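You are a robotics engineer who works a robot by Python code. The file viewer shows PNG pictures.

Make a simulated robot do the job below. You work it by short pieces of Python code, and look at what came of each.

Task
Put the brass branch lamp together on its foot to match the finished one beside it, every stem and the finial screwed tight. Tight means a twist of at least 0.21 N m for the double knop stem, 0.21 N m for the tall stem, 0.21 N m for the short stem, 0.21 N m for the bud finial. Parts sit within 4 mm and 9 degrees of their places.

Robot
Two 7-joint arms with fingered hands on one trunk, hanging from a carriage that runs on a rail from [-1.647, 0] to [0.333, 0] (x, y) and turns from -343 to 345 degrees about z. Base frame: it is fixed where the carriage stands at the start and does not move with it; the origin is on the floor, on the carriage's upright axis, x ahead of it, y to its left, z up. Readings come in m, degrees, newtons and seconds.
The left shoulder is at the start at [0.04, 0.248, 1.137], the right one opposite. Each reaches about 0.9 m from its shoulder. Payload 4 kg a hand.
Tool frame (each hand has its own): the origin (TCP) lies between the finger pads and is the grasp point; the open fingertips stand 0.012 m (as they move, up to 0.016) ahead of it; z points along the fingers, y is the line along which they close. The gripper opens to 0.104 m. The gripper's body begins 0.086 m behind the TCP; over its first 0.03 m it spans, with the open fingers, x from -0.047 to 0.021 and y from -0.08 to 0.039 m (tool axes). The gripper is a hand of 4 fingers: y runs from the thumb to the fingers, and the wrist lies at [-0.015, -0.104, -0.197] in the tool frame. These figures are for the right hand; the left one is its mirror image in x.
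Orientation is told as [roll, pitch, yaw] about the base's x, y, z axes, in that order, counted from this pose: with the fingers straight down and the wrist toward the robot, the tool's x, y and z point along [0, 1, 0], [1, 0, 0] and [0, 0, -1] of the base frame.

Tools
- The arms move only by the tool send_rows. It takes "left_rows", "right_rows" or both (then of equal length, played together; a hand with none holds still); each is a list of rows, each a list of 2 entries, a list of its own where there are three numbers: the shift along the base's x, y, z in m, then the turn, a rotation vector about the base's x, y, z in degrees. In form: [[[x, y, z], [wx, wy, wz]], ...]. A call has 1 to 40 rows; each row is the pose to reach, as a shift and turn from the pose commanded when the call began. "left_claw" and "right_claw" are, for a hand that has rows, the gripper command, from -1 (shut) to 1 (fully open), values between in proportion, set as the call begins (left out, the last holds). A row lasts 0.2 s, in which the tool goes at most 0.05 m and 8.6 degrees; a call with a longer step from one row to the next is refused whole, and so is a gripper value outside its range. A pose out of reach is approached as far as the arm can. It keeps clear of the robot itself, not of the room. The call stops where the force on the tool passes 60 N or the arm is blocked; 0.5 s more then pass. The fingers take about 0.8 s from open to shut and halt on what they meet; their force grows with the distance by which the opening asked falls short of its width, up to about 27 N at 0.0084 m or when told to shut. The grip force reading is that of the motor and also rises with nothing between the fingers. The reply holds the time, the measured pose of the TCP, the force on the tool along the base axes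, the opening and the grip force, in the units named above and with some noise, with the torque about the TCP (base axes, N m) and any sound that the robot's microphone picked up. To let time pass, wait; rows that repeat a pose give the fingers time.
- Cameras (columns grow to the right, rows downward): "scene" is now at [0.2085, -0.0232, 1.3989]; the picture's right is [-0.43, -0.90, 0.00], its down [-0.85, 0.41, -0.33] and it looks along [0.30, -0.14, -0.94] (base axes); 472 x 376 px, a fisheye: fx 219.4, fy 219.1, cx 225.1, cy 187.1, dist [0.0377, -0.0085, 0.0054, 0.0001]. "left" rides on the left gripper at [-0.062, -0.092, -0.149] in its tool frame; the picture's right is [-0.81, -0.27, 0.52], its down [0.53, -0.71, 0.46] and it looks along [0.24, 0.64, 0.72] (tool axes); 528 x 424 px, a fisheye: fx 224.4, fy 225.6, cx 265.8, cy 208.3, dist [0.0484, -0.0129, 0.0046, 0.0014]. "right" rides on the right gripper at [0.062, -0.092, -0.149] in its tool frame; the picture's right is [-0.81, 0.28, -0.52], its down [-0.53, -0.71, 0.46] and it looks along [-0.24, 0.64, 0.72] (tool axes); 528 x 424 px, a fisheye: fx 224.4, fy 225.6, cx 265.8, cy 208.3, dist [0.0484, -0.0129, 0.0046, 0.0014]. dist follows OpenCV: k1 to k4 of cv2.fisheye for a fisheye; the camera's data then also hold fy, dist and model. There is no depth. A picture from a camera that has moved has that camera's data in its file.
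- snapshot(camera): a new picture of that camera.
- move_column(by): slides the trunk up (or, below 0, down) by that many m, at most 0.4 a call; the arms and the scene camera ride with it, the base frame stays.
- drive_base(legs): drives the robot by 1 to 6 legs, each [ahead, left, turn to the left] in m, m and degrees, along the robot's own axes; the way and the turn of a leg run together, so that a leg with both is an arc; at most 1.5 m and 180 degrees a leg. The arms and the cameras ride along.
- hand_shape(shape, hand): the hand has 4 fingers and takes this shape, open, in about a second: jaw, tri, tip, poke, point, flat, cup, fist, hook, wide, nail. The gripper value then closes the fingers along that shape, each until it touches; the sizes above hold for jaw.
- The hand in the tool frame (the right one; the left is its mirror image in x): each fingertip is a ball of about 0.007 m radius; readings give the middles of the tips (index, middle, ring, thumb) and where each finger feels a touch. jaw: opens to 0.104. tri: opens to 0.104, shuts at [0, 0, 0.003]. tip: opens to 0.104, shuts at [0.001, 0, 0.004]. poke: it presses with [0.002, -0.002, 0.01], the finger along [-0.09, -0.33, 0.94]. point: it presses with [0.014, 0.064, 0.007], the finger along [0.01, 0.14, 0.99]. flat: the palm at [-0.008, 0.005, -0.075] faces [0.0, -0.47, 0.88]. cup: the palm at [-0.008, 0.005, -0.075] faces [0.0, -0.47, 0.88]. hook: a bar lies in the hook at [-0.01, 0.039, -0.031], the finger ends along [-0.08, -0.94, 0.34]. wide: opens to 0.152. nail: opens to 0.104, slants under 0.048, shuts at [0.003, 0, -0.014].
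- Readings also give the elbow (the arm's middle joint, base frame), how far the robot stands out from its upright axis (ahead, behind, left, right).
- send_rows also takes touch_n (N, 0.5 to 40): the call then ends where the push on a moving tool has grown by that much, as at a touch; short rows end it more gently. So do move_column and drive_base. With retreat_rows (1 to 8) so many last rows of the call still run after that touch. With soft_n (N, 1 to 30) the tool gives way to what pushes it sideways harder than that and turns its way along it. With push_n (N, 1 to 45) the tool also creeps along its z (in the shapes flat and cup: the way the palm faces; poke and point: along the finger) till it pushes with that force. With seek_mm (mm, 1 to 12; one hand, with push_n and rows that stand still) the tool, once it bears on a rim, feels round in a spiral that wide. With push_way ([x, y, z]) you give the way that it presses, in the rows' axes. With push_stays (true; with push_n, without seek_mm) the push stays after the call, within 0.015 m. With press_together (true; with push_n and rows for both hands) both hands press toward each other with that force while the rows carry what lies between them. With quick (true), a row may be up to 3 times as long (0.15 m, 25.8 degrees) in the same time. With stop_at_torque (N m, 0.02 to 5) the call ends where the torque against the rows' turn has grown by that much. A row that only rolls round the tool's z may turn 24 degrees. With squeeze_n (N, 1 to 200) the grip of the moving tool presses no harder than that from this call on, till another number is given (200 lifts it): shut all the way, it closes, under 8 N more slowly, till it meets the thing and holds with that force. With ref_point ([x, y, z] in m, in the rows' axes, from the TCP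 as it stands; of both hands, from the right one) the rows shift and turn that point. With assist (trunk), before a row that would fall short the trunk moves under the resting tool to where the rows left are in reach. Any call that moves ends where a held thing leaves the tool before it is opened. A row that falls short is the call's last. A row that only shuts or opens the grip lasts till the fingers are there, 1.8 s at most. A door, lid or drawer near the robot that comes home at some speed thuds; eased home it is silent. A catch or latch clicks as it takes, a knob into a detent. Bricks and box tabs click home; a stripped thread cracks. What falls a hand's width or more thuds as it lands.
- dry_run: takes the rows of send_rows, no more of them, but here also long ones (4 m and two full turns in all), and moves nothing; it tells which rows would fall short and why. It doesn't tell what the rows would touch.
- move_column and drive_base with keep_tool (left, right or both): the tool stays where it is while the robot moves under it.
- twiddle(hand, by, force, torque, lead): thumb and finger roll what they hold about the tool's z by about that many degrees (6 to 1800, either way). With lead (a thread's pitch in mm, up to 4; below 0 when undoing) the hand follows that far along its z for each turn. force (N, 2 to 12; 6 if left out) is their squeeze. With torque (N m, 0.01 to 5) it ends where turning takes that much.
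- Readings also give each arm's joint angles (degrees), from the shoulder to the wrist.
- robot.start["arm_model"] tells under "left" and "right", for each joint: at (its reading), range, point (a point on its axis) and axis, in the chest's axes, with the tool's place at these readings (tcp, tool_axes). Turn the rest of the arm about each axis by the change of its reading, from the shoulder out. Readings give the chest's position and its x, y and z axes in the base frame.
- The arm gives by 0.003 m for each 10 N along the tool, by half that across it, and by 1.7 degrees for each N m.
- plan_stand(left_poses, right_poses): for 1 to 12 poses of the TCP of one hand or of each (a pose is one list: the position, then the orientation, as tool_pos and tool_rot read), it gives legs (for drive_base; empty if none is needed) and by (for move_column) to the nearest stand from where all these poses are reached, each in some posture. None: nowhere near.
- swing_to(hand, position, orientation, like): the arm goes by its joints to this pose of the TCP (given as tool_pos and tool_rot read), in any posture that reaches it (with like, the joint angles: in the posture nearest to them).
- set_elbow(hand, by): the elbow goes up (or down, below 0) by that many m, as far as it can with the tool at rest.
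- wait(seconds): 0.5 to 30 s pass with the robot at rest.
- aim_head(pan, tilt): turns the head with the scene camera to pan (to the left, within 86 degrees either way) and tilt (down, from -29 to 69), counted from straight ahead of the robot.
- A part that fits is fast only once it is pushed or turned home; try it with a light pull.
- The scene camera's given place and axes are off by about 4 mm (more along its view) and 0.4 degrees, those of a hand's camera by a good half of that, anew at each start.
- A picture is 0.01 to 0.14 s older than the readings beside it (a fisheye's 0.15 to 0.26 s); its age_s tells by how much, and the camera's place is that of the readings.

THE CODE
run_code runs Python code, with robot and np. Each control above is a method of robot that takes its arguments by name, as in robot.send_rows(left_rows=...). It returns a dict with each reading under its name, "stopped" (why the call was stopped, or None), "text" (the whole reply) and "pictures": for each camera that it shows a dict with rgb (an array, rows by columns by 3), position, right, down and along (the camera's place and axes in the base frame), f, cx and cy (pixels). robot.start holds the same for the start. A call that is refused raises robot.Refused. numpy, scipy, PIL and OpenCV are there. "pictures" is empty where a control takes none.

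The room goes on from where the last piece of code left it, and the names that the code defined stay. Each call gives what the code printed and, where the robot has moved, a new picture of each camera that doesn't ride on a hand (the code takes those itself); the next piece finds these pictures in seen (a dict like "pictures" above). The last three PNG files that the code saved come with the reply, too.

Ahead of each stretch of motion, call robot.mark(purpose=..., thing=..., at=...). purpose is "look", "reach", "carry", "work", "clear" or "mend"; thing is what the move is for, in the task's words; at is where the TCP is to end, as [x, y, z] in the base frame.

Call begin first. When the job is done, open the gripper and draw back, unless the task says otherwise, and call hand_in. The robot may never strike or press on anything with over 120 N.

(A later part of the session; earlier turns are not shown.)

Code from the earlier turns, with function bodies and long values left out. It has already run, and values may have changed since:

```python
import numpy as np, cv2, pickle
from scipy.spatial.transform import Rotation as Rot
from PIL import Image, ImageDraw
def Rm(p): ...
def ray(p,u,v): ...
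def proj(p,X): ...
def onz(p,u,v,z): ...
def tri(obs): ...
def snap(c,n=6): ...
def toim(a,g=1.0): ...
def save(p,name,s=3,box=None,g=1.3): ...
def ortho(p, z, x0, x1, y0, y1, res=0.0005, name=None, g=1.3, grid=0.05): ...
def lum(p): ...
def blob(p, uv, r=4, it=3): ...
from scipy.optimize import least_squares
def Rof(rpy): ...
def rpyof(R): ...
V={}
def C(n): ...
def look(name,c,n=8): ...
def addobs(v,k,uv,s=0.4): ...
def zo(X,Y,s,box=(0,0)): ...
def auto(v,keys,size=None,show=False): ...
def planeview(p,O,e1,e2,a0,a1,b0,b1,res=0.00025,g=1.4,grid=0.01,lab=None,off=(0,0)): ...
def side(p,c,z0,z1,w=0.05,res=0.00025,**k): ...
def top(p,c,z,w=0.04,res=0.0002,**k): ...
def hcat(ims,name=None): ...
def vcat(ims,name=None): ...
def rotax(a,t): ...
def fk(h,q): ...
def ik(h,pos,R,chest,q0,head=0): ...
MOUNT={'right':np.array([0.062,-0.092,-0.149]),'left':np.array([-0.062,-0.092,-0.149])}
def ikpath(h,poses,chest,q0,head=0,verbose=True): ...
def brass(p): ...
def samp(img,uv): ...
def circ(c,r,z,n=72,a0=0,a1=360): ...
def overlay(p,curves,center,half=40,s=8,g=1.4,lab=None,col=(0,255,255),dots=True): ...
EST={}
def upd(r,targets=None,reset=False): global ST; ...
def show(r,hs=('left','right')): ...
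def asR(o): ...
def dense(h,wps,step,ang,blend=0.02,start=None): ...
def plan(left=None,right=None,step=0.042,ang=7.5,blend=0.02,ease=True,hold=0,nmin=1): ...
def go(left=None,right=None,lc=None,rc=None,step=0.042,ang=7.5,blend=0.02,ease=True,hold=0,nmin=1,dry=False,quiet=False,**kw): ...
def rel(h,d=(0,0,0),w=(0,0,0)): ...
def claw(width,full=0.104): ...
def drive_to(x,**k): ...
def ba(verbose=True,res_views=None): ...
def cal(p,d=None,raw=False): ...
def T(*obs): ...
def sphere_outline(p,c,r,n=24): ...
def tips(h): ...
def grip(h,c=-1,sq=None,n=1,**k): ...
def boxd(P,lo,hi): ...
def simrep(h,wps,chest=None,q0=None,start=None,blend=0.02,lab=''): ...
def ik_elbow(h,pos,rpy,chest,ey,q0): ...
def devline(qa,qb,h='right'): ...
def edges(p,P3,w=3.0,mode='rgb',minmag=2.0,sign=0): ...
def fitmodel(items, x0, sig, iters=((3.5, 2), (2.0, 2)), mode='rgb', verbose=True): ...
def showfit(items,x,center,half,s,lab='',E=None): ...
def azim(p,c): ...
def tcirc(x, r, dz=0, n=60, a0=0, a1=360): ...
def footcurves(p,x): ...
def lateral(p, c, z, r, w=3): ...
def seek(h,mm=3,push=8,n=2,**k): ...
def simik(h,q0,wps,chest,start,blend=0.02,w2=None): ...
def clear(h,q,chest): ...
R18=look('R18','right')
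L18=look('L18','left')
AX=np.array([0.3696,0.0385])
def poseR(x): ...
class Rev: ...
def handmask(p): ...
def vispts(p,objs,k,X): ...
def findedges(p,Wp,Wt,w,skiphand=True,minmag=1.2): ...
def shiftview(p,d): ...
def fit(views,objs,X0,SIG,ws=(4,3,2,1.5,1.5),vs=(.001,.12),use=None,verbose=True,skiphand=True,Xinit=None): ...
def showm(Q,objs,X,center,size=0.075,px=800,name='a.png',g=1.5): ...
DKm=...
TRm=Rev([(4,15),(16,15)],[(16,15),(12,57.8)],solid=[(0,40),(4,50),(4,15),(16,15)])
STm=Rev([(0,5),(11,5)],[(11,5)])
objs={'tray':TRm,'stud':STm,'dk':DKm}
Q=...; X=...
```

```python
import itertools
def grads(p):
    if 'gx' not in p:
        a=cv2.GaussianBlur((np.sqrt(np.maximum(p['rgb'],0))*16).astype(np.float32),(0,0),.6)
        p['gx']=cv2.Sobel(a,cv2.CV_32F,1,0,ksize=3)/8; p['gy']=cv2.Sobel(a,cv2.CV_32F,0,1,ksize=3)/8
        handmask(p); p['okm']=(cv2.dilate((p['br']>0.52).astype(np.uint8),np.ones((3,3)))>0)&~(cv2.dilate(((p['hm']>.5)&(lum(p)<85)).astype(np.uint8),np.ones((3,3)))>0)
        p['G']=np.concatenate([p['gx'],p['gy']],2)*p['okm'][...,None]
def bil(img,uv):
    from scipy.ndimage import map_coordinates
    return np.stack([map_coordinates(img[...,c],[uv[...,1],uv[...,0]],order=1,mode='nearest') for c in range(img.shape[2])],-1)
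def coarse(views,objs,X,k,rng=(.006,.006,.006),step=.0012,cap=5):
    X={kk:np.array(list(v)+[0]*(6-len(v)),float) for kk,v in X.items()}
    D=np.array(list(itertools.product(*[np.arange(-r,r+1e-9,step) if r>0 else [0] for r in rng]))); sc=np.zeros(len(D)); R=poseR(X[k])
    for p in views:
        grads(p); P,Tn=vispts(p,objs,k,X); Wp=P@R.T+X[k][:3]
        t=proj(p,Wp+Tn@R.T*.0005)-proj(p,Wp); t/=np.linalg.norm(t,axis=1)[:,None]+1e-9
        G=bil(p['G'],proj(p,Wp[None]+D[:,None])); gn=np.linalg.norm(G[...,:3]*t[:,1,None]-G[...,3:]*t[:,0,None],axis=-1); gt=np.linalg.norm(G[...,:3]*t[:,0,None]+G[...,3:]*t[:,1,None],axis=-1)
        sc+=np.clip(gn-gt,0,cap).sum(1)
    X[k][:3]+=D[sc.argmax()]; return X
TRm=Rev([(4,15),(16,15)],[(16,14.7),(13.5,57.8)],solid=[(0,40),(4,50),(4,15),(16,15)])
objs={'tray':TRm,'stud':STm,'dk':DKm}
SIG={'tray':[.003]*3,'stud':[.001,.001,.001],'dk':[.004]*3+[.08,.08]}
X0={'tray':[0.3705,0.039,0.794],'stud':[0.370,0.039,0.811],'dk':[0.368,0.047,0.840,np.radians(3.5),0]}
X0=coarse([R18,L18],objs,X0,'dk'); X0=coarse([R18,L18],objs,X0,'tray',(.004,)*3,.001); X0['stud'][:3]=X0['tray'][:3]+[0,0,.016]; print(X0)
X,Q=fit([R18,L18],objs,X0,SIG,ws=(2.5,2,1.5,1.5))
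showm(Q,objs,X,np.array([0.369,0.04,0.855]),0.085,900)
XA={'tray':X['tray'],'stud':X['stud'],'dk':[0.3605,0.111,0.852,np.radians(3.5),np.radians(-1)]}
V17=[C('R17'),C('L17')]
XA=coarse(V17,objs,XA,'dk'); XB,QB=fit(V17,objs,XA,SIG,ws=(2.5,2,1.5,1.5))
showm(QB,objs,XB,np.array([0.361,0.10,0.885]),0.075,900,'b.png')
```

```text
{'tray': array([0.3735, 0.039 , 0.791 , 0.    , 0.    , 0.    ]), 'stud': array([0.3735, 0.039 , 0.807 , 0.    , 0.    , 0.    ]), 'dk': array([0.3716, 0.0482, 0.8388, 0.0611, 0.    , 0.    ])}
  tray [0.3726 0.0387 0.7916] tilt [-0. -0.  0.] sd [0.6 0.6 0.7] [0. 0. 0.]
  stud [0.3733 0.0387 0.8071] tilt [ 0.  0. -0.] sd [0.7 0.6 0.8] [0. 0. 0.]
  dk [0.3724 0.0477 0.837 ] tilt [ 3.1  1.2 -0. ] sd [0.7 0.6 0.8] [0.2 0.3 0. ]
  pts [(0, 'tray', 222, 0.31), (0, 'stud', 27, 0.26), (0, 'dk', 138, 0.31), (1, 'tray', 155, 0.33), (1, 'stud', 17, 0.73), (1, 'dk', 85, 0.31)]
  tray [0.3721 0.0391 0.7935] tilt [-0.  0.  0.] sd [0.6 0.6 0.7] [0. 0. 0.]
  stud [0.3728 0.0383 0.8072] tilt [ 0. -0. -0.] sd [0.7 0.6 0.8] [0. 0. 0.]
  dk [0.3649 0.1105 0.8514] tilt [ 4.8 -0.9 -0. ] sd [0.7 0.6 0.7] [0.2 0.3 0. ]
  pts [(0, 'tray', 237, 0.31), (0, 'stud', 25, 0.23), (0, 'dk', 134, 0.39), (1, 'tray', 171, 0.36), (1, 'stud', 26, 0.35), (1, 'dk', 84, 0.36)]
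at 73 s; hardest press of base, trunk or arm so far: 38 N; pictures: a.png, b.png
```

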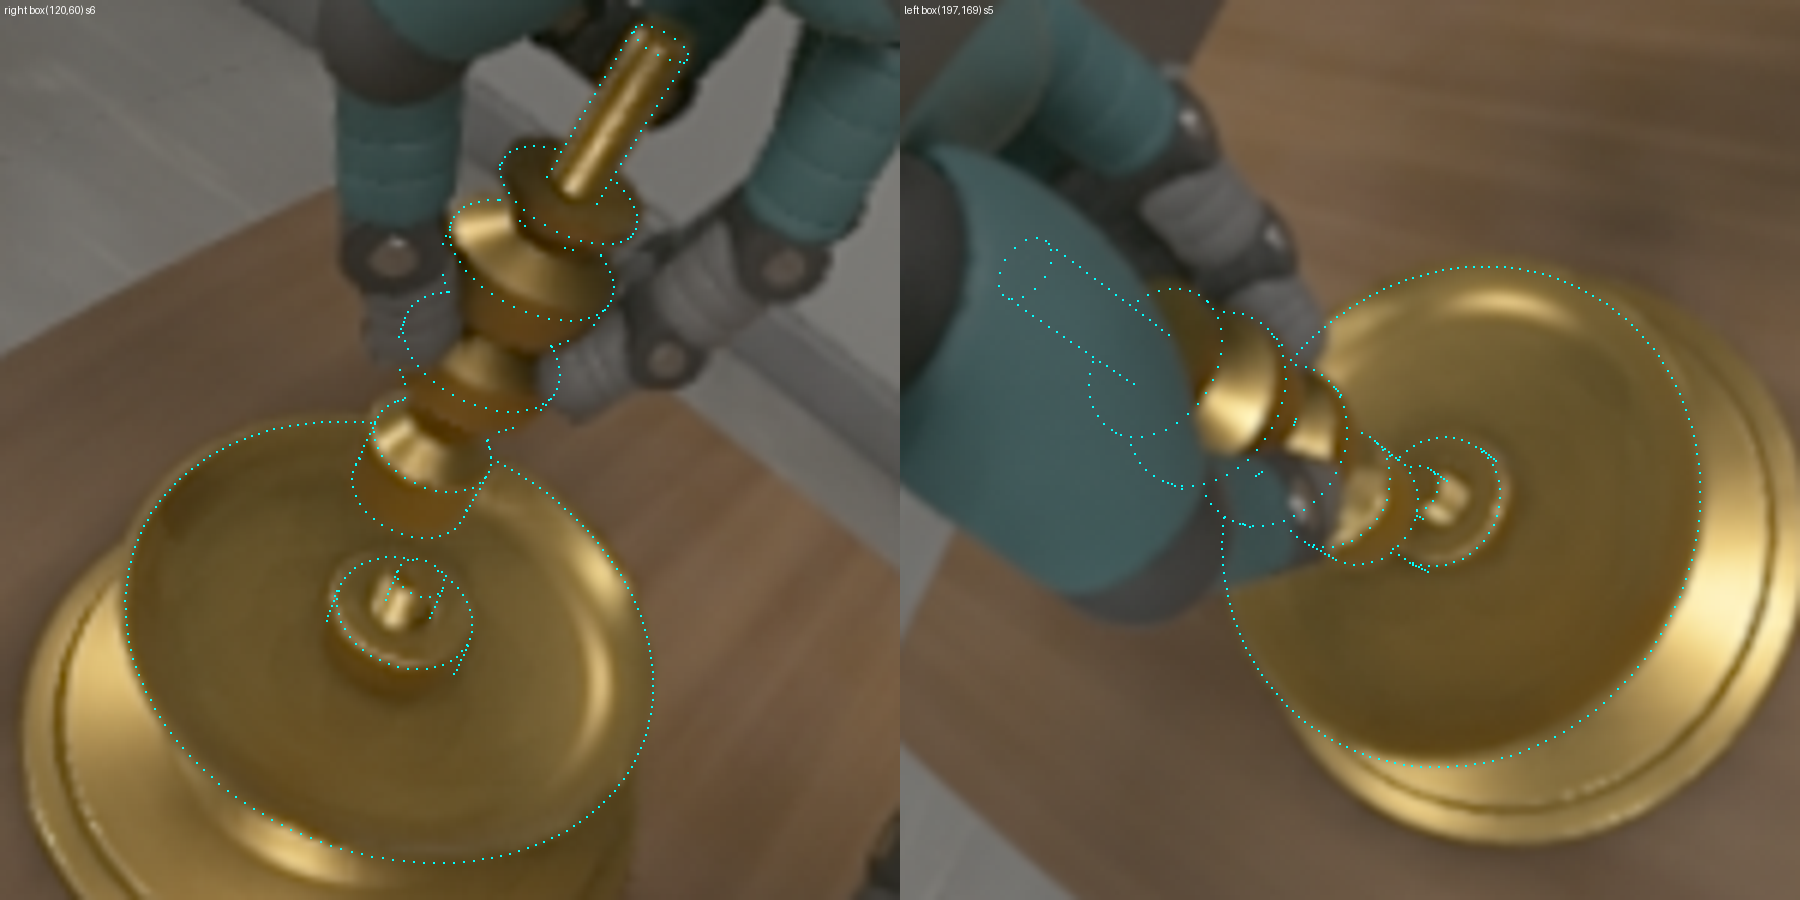

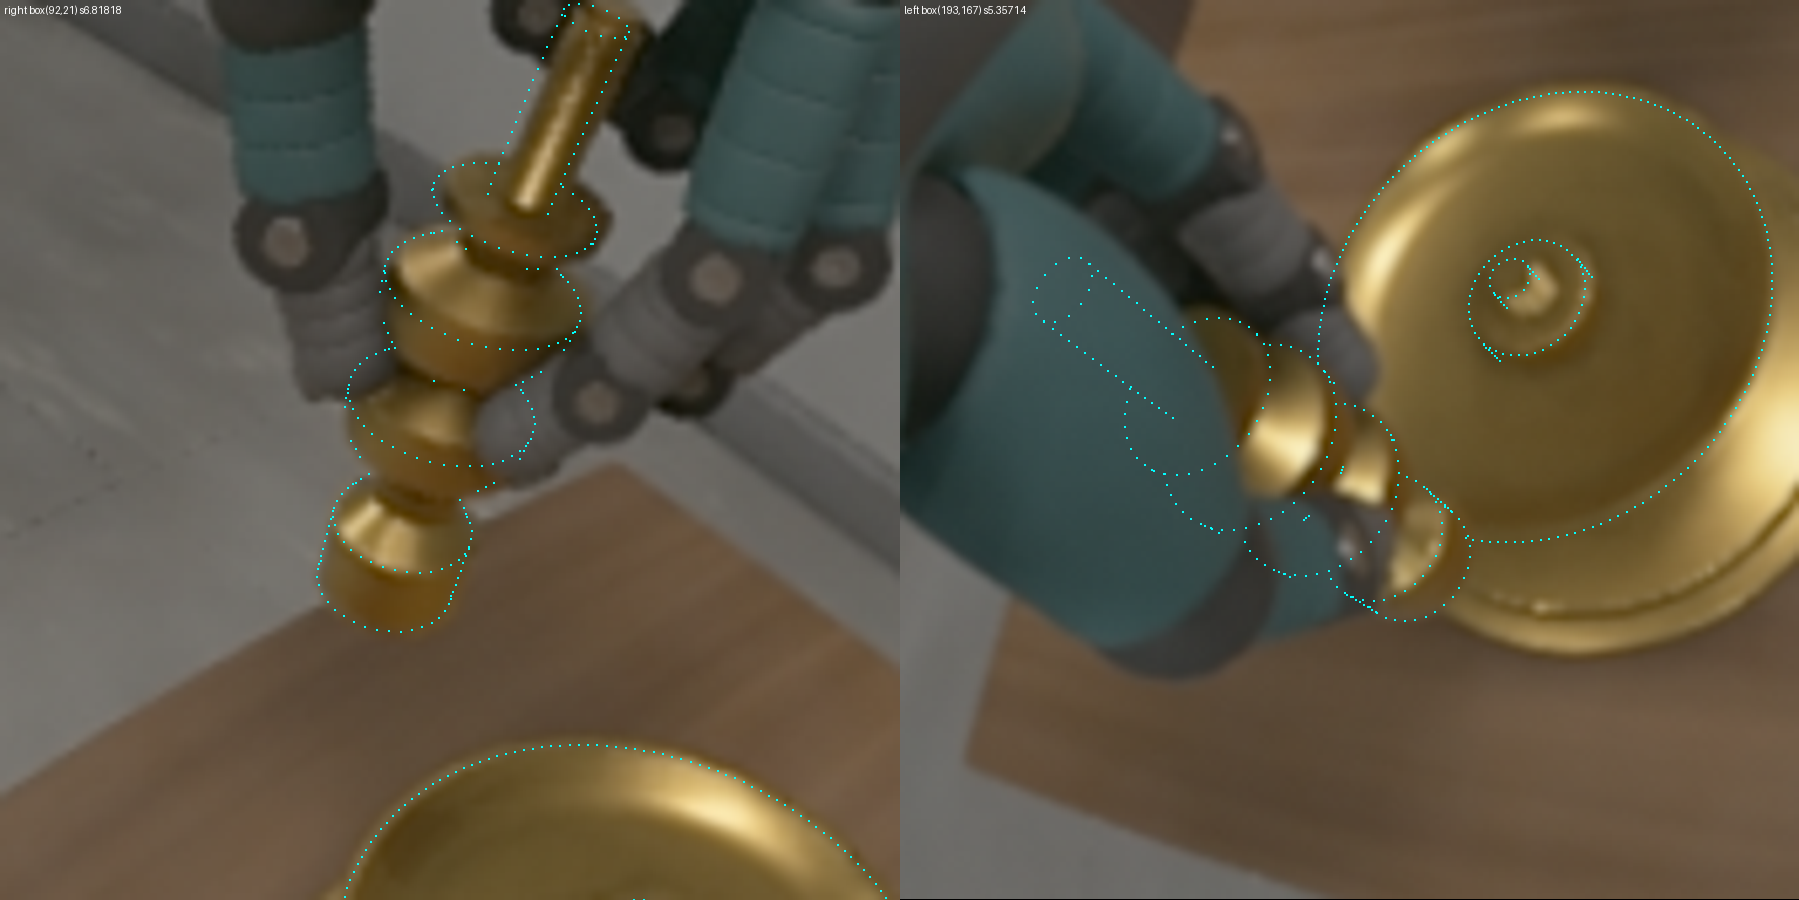

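```python
def grads(p):
    if 'G2' not in p:
        a=cv2.GaussianBlur((np.sqrt(np.maximum(p['rgb'],0))*16).astype(np.float32),(0,0),.6)
        handmask(p); okm=(cv2.dilate((p['br']>0.55).astype(np.uint8),np.ones((3,3)))>0)
        p['G']=np.concatenate([cv2.Sobel(a,cv2.CV_32F,1,0,ksize=3)/8,cv2.Sobel(a,cv2.CV_32F,0,1,ksize=3)/8],2)*okm[...,None]; p['G2']=1
_fit=fit
def fit(*a,**k):
    k.setdefault('skiphand',False); return _fit(*a,**k)
DKm=Rev([(0,11.8),(13.3,11.8),(21,7),(25,7),(28,11),(33,14.3),(38,14.8),(44,9),(46.5,7.5),(49,11),(54,14.3),(60,14.8),(66.5,7),(68,7),(72,12),(74.3,12),(74.3,4.5),(104.3,4.5)],[(0,11.8),(13.3,11.8),(38,14.8),(60,14.8),(74.3,12),(104.3,4.5)])
TRm=Rev([(4,15),(16,15)],[(16,14.7),(13.5,58.3)],solid=[(0,40),(4,50),(4,15),(16,15)])
objs={'tray':TRm,'stud':STm,'dk':DKm}
X0=dict(X); X0['dk']=X['dk']+[0,0,0,0.01,0,0]
X,Q=fit([R18,L18],objs,X0,SIG,ws=(3,2,1.5,1.5))
showm(Q,objs,X,np.array([0.369,0.04,0.855]),0.085,900)
XA=dict(XB); XA['dk']=XB['dk']+[0,0,0,0.015,0,0]
XB,QB=fit(V17,objs,XA,SIG,ws=(3,2,1.5,1.5))
showm(QB,objs,XB,np.array([0.361,0.10,0.885]),0.075,900,'b.png')
def incam(q,x): 
    return np.round(Rm(q)@(x[:3]-q['position'])*1e3,1),np.round(Rm(q)@poseR(x)[:,2],3)
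print(incam(Q[1],X['dk']),incam(QB[1],XB['dk']))
```

```text
tray [0.3737 0.0389 0.7896] tilt [-0. -0.  0.] sd [0.6 0.6 0.7] [0. 0. 0.]
  stud [0.3732 0.0383 0.8072] tilt [-0.  0. -0.] sd [0.7 0.6 0.8] [0. 0. 0.]
  dk [0.3734 0.0482 0.8354] tilt [ 4.2  1.6 -0. ] sd [0.7 0.6 0.8] [0.2 0.3 0. ]
  pts [(0, 'tray', 220, 0.31), (0, 'stud', 27, 0.28), (0, 'dk', 203, 0.42), (1, 'tray', 159, 0.36), (1, 'stud', 19, 0.28), (1, 'dk', 102, 0.36)]
  tray [0.3722 0.0391 0.794 ] tilt [-0.  0.  0.] sd [0.6 0.6 0.7] [0. 0. 0.]
  stud [0.3726 0.0381 0.8072] tilt [ 0.  0. -0.] sd [0.7 0.6 0.8] [0. 0. 0.]
  dk [0.3649 0.11   0.8515] tilt [ 4.4 -1.  -0. ] sd [0.7 0.6 0.7] [0.2 0.2 0. ]
  pts [(0, 'tray', 237, 0.35), (0, 'stud', 24, 0.24), (0, 'dk', 210, 0.35), (1, 'tray', 168, 0.39), (1, 'stud', 24, 0.36), (1, 'dk', 95, 0.36)]
(array([ 23.5,  61.9, 219.7]), array([-0.501, -0.52 , -0.692])) (array([ 22.1,  61.7, 218.2]), array([-0.482, -0.517, -0.708]))
at 73 s; hardest press of base, trunk or arm so far: 38 N; pictures: a.png, b.png
```

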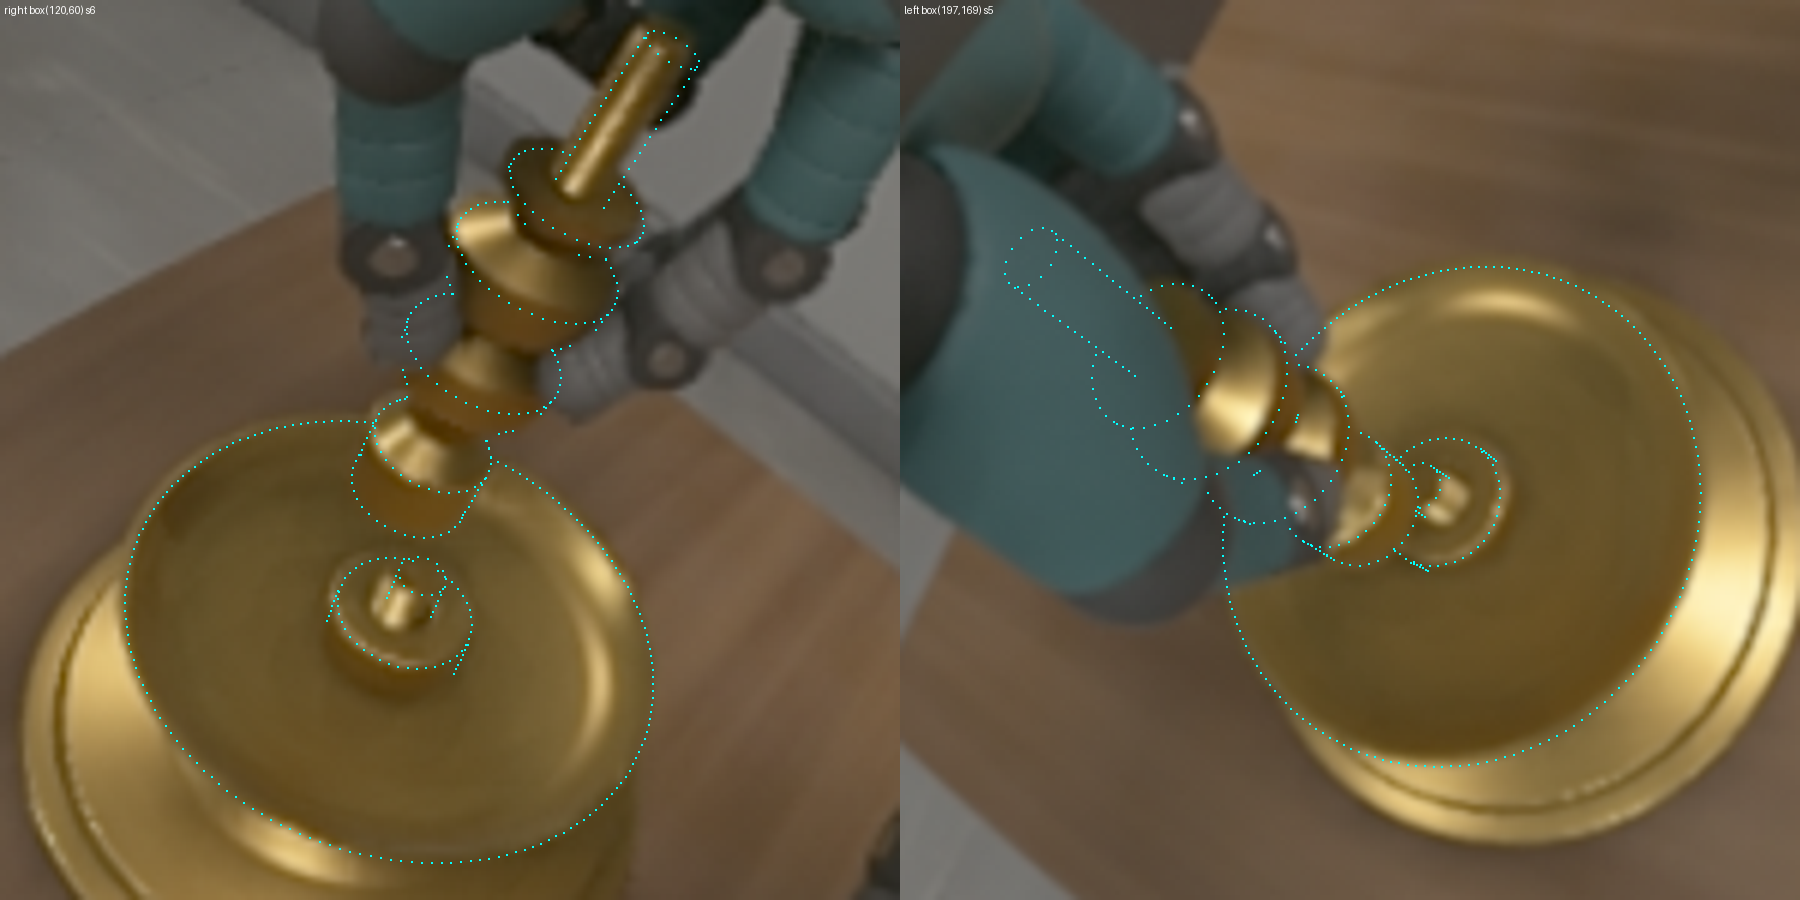

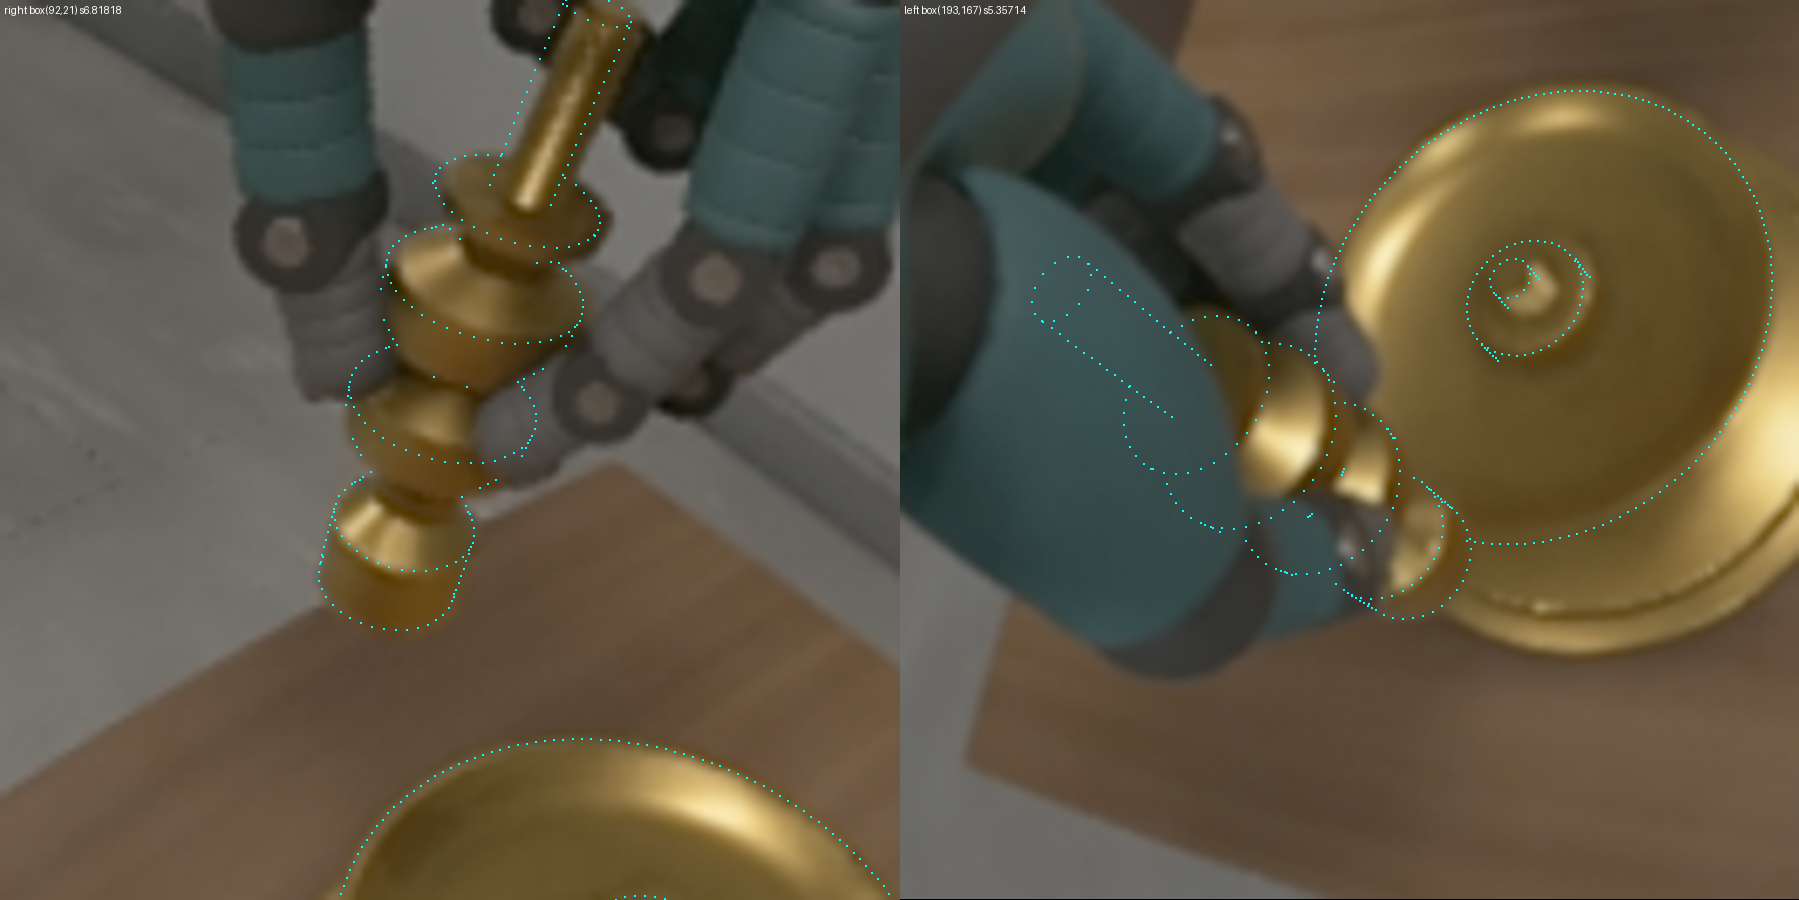

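```python
def sideov(q,c,z0,z1,objs,X,w=0.03,res=0.00012,g=1.6,grid=0.005):
    im=side(q,c,z0,z1,w,res,grid=grid,g=g); dr=ImageDraw.Draw(im)
    d=np.array([c[0],c[1],0])-q['position']; d[2]=0; d/=np.linalg.norm(d); e1=np.array([d[1],-d[0],0]); O=np.array([c[0],c[1],0])
    for k in objs:
        W_=vispts(q,objs,k,X)[0]@poseR(X[k]).T+X[k][:3]; r_=W_-q['position']; t=((O-q['position'])@d)/(r_@d); H=q['position']+r_*t[:,None]
        for a,b in zip((H-O)@e1,H[:,2]):
            x,y=(a+w)/res,(z1-b)/res; dr.ellipse([x-1,y-1,x+1,y+1],fill=(255,0,255))
    return im
hcat([sideov(q,X['stud'][:2],0.78,0.91,objs,X) for q in Q]+[sideov(q,X['stud'][:2],0.78,0.91,{},X) for q in Q],'a.png')
```

```text
at 73 s; hardest press of base, trunk or arm so far: 38 N; pictures: a.png
```

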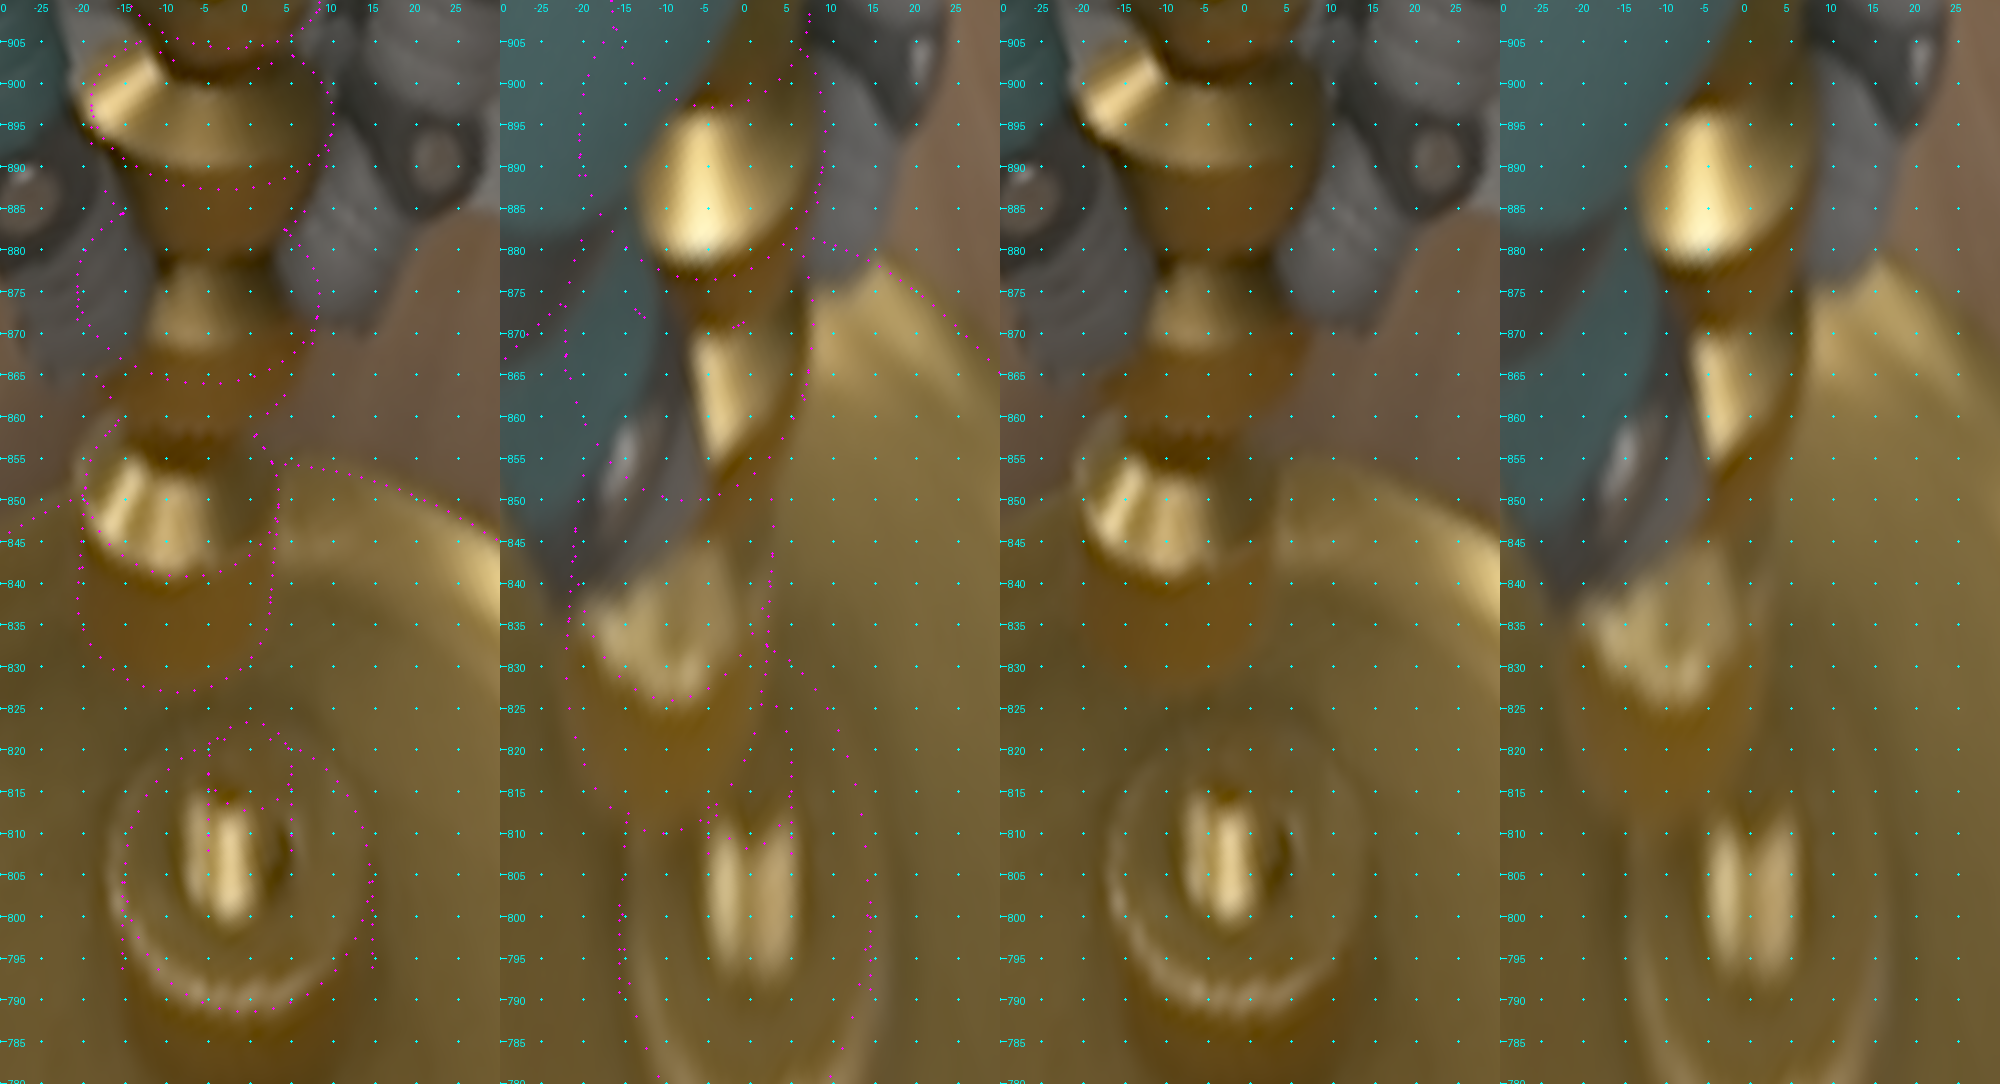

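```python
r=robot.wait(seconds=0.5); upd(r); show(r)
R19=look('R19','right'); L19=look('L19','left')
print(R19['age_s'],L19['age_s'],R18['position'],R19['position'],L18['position'],L19['position'])
print(np.abs(R19['rgb']-R18['rgb']).mean(),np.abs(L19['rgb']-L18['rgb']).mean())
def shift_between(a,b,c,h=12):
    u,v=map(int,c); A=lum(a)[v-h:v+h,u-h:u+h].astype(np.float32);B=lum(b)[v-h:v+h,u-h:u+h].astype(np.float32)
    Wm=np.eye(2,3,dtype=np.float32); cv2.findTransformECC(A,B,Wm,cv2.MOTION_TRANSLATION,(3,100,1e-5),None,1); return Wm[:,2]
for a,b in((R18,R19),(L18,L19)):
    print(shift_between(a,b,proj(a,[0.37,0.038,0.81])),shift_between(a,b,proj(a,[0.371,0.047,0.85])))
hcat([sideov(q,AX,0.78,0.93,{},X) for q in(R19,L19)],'a.png')
```

```text
t 73.3 stopped: None chest [-0.2658, -0.0008, 1.3687]
  left [0.3702, 0.0398, 0.8865] [-0.1, -0.1, -40.0] F [-0.3, -0.3, -2.6] T [-0.02, 0.02, 0.01] w 0.0208 g 19.9 tri q [38.4, 10.4, -43.5, 61.7, 39.2, -50.5, -11.8] elb [-0.0096, 0.2848, 1.1284]
  right [0.2924, -0.0776, 0.8713] [0.1, -0.5, 5.7] F [-0.8, -0.2, -0.2] T [0.0, 0.0, 0.01] w 0.0551 g 0.0 tri q [19.1, 13.2, -38.8, 86.9, 1.5, -62.1, 35.3] elb [-0.1055, -0.3031, 1.0724]
  > left_mean force: [-0.21, -0.25, -3.24]
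  > left_touch: [[-0.0064, 0.011, 0.0009], [0.0076, 0.0163, 0.0051], -, [0.0022, -0.0138, 0.0]]
  > right_mean force: [-0.24, -0.1, -0.04]
  > hardest press of base, trunk or arm so far: 38 N
  > stops so far: 1
0.182 0.194 [ 0.1913 -0.026   1.0238] [ 0.1913 -0.026   1.0238] [0.2607 0.0526 1.0349] [0.2609 0.0523 1.0345]
3.027539732525729 4.4210558935463125
[0.5137 0.4118] [2.4492 2.3938]
[-1.1767  3.6168] [-0.1955  0.3393]
at 73 s; hardest press of base, trunk or arm so far: 38 N; pictures: scene, a.png
```

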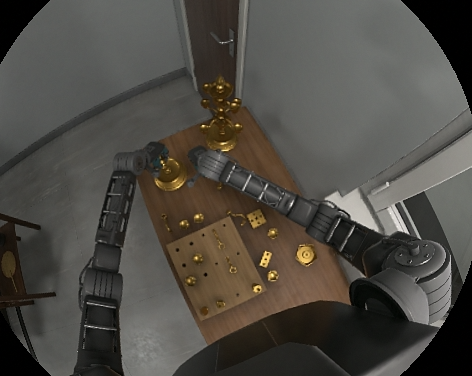

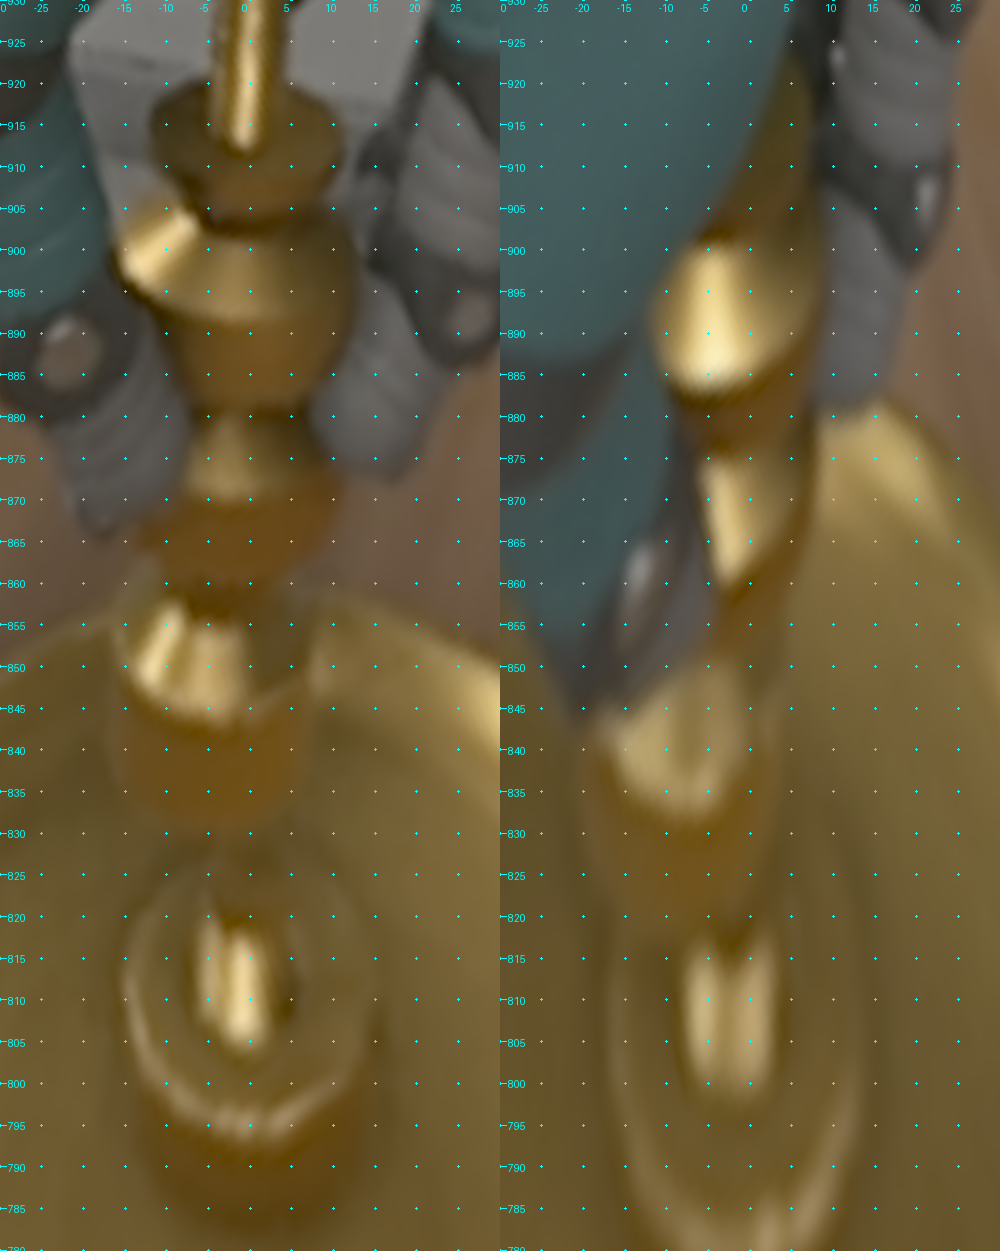

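```python
MT={'left':[],'right':[]}
def toolpose(p):
    # noise-free tool pose from the camera's reported pose
    h=p['cam']; M=MROT[h]; R=Rm(p).T@M; u,s,vt=np.linalg.svd(R); R=u@vt
    return p['position']-R@MPOS[h],R
MROT={'right':np.array([[-0.8108,0.2744,-0.5169],[-0.5318,-0.7144,0.4548],[-0.2444,0.6437,0.7252]]),'left':np.array([[-0.8097,-0.2748,0.5184],[0.5337,-0.712,0.4562],[0.2438,0.6461,0.7232]])}
MPOS={k:v.copy() for k,v in MOUNT.items()}
for n in('L0','L1','L2','L3','L4','L5','L6','L7','L8','L10','L17','L18','L19','R0','R1','R2','R3','R8','R10','R12','R13','R14','R15','R16','R17','R19'):
    p,R=toolpose(V[n]); print(n,p,np.round(rpyof(R),2))
def about(h,pt,d,w):
    Rw=Rot.from_rotvec(w,degrees=True).as_matrix(); p,R=EST[h]
    return (np.array(pt)+Rw@(p-pt)+d,Rw@R)
go(left=[about('left',[0.374,0.046,0.837],[-0.003,-0.0058,-0.0105],[-2.4,-2.3,0])],hold=2)
R20=look('R20','right'); L20=look('L20','left')
hcat([sideov(q,AX,0.77,0.93,{},X,res=0.00013) for q in(R20,L20)],'a.png')
```

```text
L0 [0.4115 0.3642 1.0834] [-0.  0.  0.]
L1 [0.0594 0.3646 1.0844] [-0.03  0.16 -0.02]
L2 [-0.138   0.3642  1.0839] [-0.08  0.07  0.05]
L3 [-0.1377  0.3642  1.2135] [-0.1   0.06 -0.11]
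L4 [-0.1664  0.1292  0.9249] [  0.16   0.32 -44.62]
L5 [-0.1957 -0.004   0.9146] [  0.04   0.28 -45.11]
L6 [-0.1943 -0.0026  0.8369] [ -0.26  -0.27 -45.19]
L7 [-0.1968 -0.0024  0.9269] [ -0.24  -0.13 -45.07]
L8 [-0.0101  0.22    0.9207] [  0.03  -0.16 -54.72]
L10 [0.2736 0.2201 0.9201] [ -0.02  -0.12 -54.96]
L17 [0.3603 0.105  0.901 ] [ -0.     0.38 -54.97]
L18 [0.3708 0.0417 0.8862] [ -0.11   0.11 -39.84]
L19 [0.3711 0.0413 0.886 ] [ -0.06   0.05 -39.93]
R0 [ 0.5378 -0.0392  1.0319] [-0. -0.  0.]
R1 [ 0.1862 -0.0399  1.0301] [ 0.04 -0.05 -0.08]
R2 [-0.0108 -0.0395  1.0322] [ 0.01 -0.07 -0.05]
R3 [-0.0113 -0.0398  1.1605] [ 0.03 -0.08 -0.  ]
R8 [ 0.1384 -0.1001  0.9782] [-0.11  0.13 10.24]
R10 [ 0.196  -0.2784  0.8393] [ 0.17 -0.2  -9.78]
R12 [ 0.1962 -0.2776  0.7744] [ -0.22   0.09 -24.77]
R13 [ 0.1974 -0.2761  0.7755] [ -0.11  -0.05 -24.71]
R14 [0.3686 0.0371 0.8554] [-0.16  0.33 25.05]
R15 [0.3709 0.0418 0.8369] [-0.17  0.17 24.98]
R16 [0.3677 0.0412 0.815 ] [ 0.01 -0.19 25.02]
R17 [ 0.2929 -0.0794  0.8718] [ 0.21 -0.47  5.66]
R19 [ 0.2929 -0.0793  0.8718] [ 0.21 -0.48  5.7 ]
t 74.0 stopped: None chest [-0.2656, -0.0008, 1.3688]
  left [0.3659, 0.0367, 0.8765] [-0.3, -3.3, -40.0] F [0.2, -0.4, -2.1] T [0.04, -0.02, -0.01] w 0.0207 g 20.1 tri q [35.7, 11.2, -43.0, 63.4, 39.4, -46.4, -12.5] elb [-0.0185, 0.2907, 1.1191]
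  > left_mean force: [-0.03, -0.35, -3.04]
  > left_touch: [[-0.006, 0.0102, 0.0011], [0.0078, 0.0151, 0.0053], -, [0.0022, -0.0142, -0.0001]]
  > right_mean force: [-0.03, -0.06, 0.06]
  > left joints allow a turn about the tool's z of: [50.0, -110.0]
  > hardest press of base, trunk or arm so far: 38 N
  > stops so far: 1
at 74 s; hardest press of base, trunk or arm so far: 38 N; pictures: scene, a.png
```

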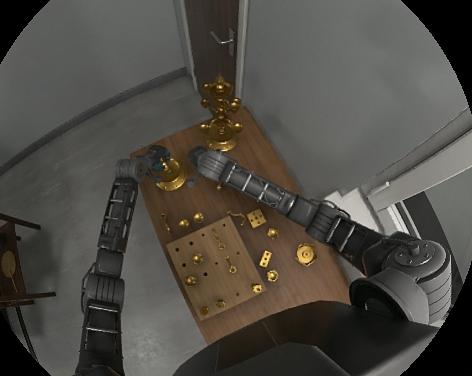

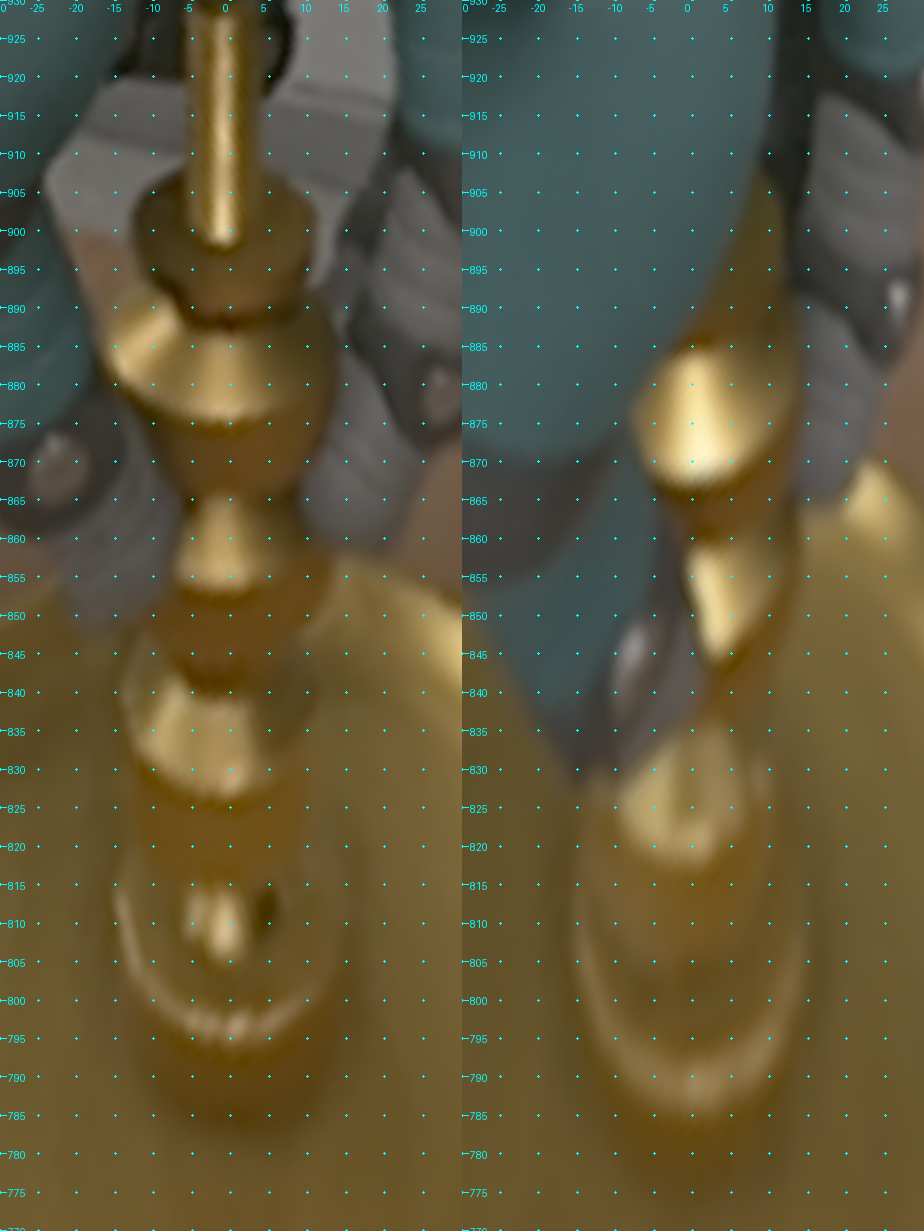

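```python
def push(h,n=4,rows=3,**k):
    r=robot.send_rows(**{h+'_rows':[[[0,0,0],[0,0,0]]]*rows},push_n=n,**k); upd(r); EST[h]=(np.array(r[h+'_tool_pos']),Rof(r[h+'_tool_rot'])); show(r,(h,)); return r
_show=show
def show(r,hs=('left','right')):
    r2=dict(r); r2['text']='\n'.join(l for l in r['text'].split('\n') if not(l.startswith(('hardest press of base, trunk or arm so far: 38','stops so far: 1')) or any(l.startswith(o+'_') for o in('left','right') if o not in hs)))
    _show(r2,hs)
r=push('left',4,5,push_way=[0,0,-1])
R21=look('R21','right'); L21=look('L21','left')
hcat([sideov(q,AX,0.77,0.93,{},X,res=0.00013) for q in(R21,L21)],'a.png')
```

```text
t 75.3 stopped: None chest [-0.2656, -0.0008, 1.3688]
  left [0.3662, 0.037, 0.8698] [-0.3, -3.4, -40.0] F [-0.9, 0.1, -1.4] T [-0.03, -0.03, 0.0] w 0.0208 g 19.6 tri q [35.7, 10.7, -43.1, 61.8, 39.7, -45.2, -13.3] elb [-0.02, 0.289, 1.1196]
  > left_mean force: [0.61, 0.13, -2.74]
  > left_touch: [[-0.0056, 0.01, 0.0005], [0.0082, 0.0154, 0.0047], -, [0.0021, -0.0141, -0.0004]]
  > left joints allow a turn about the tool's z of: [40.0, -100.0]
at 75 s; hardest press of base, trunk or arm so far: 38 N; pictures: scene, a.png
```

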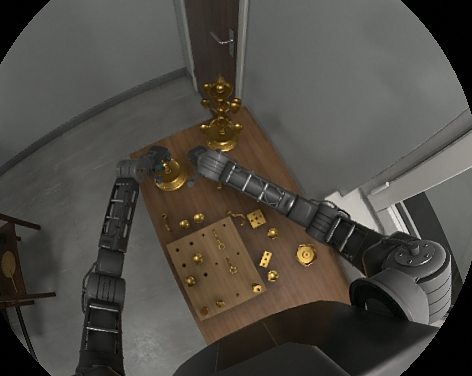

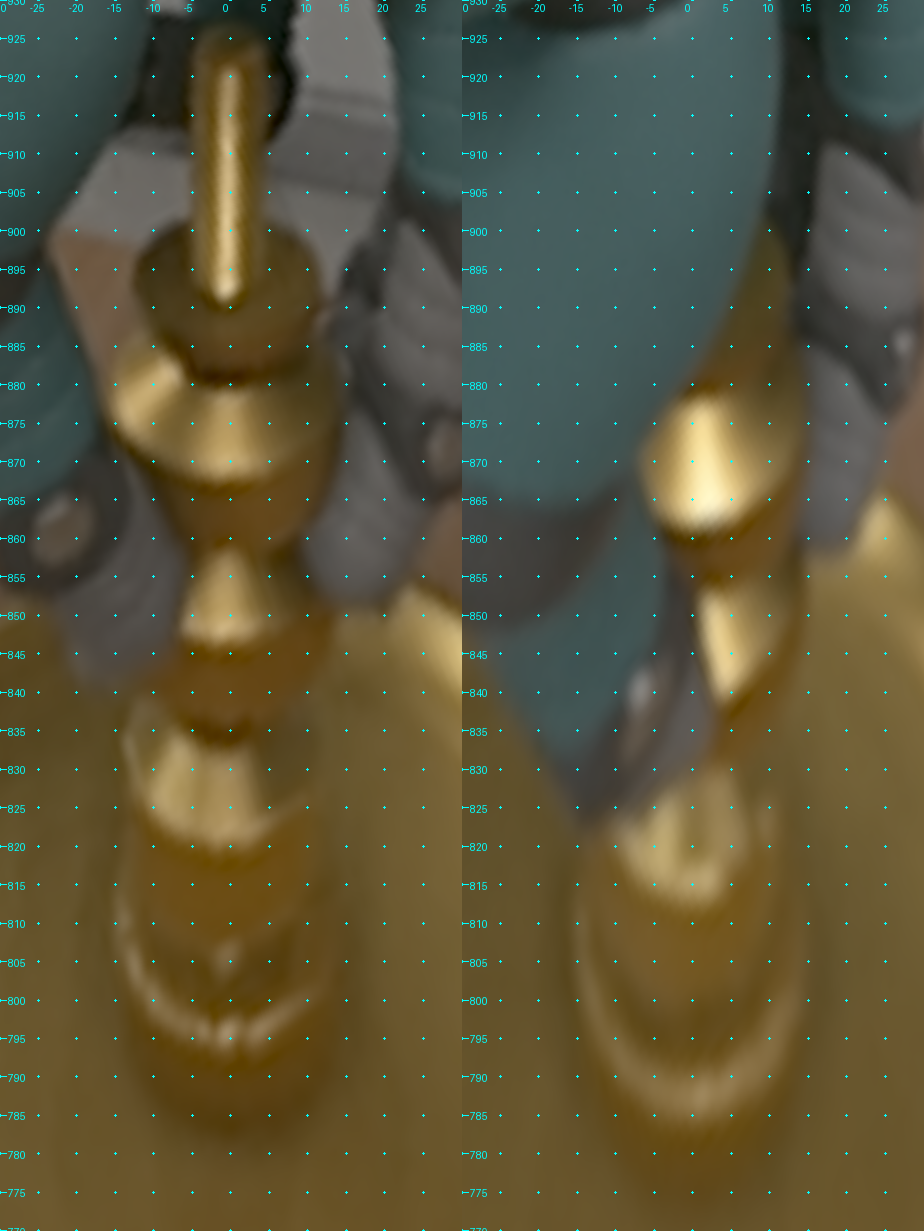

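```python
r=push('left',6,6,push_way=[0,0,-1])
R22=look('R22','right'); L22=look('L22','left')
hcat([sideov(q,AX,0.77,0.93,{},X,res=0.00013) for q in(R22,L22)],'a.png')
```

```text
t 76.6 stopped: None chest [-0.2657, -0.0007, 1.3687]
  left [0.3663, 0.0369, 0.8697] [-0.4, -3.4, -40.2] F [-1.5, -0.1, 2.1] T [-0.03, -0.05, -0.05] w 0.0209 g 19.5 tri q [35.7, 10.7, -43.1, 61.7, 39.7, -45.1, -13.4] elb [-0.02, 0.2815, 1.1172]
  > left_mean force: [-1.47, 0.96, 2.58]
  > left_touch: [[-0.0062, 0.0104, 0.0009], [0.0081, 0.0157, 0.0051], -, [0.0021, -0.0135, -0.0003]]
  > left joints allow a turn about the tool's z of: [40.0, -100.0]
at 77 s; hardest press of base, trunk or arm so far: 38 N; pictures: scene, a.png
```

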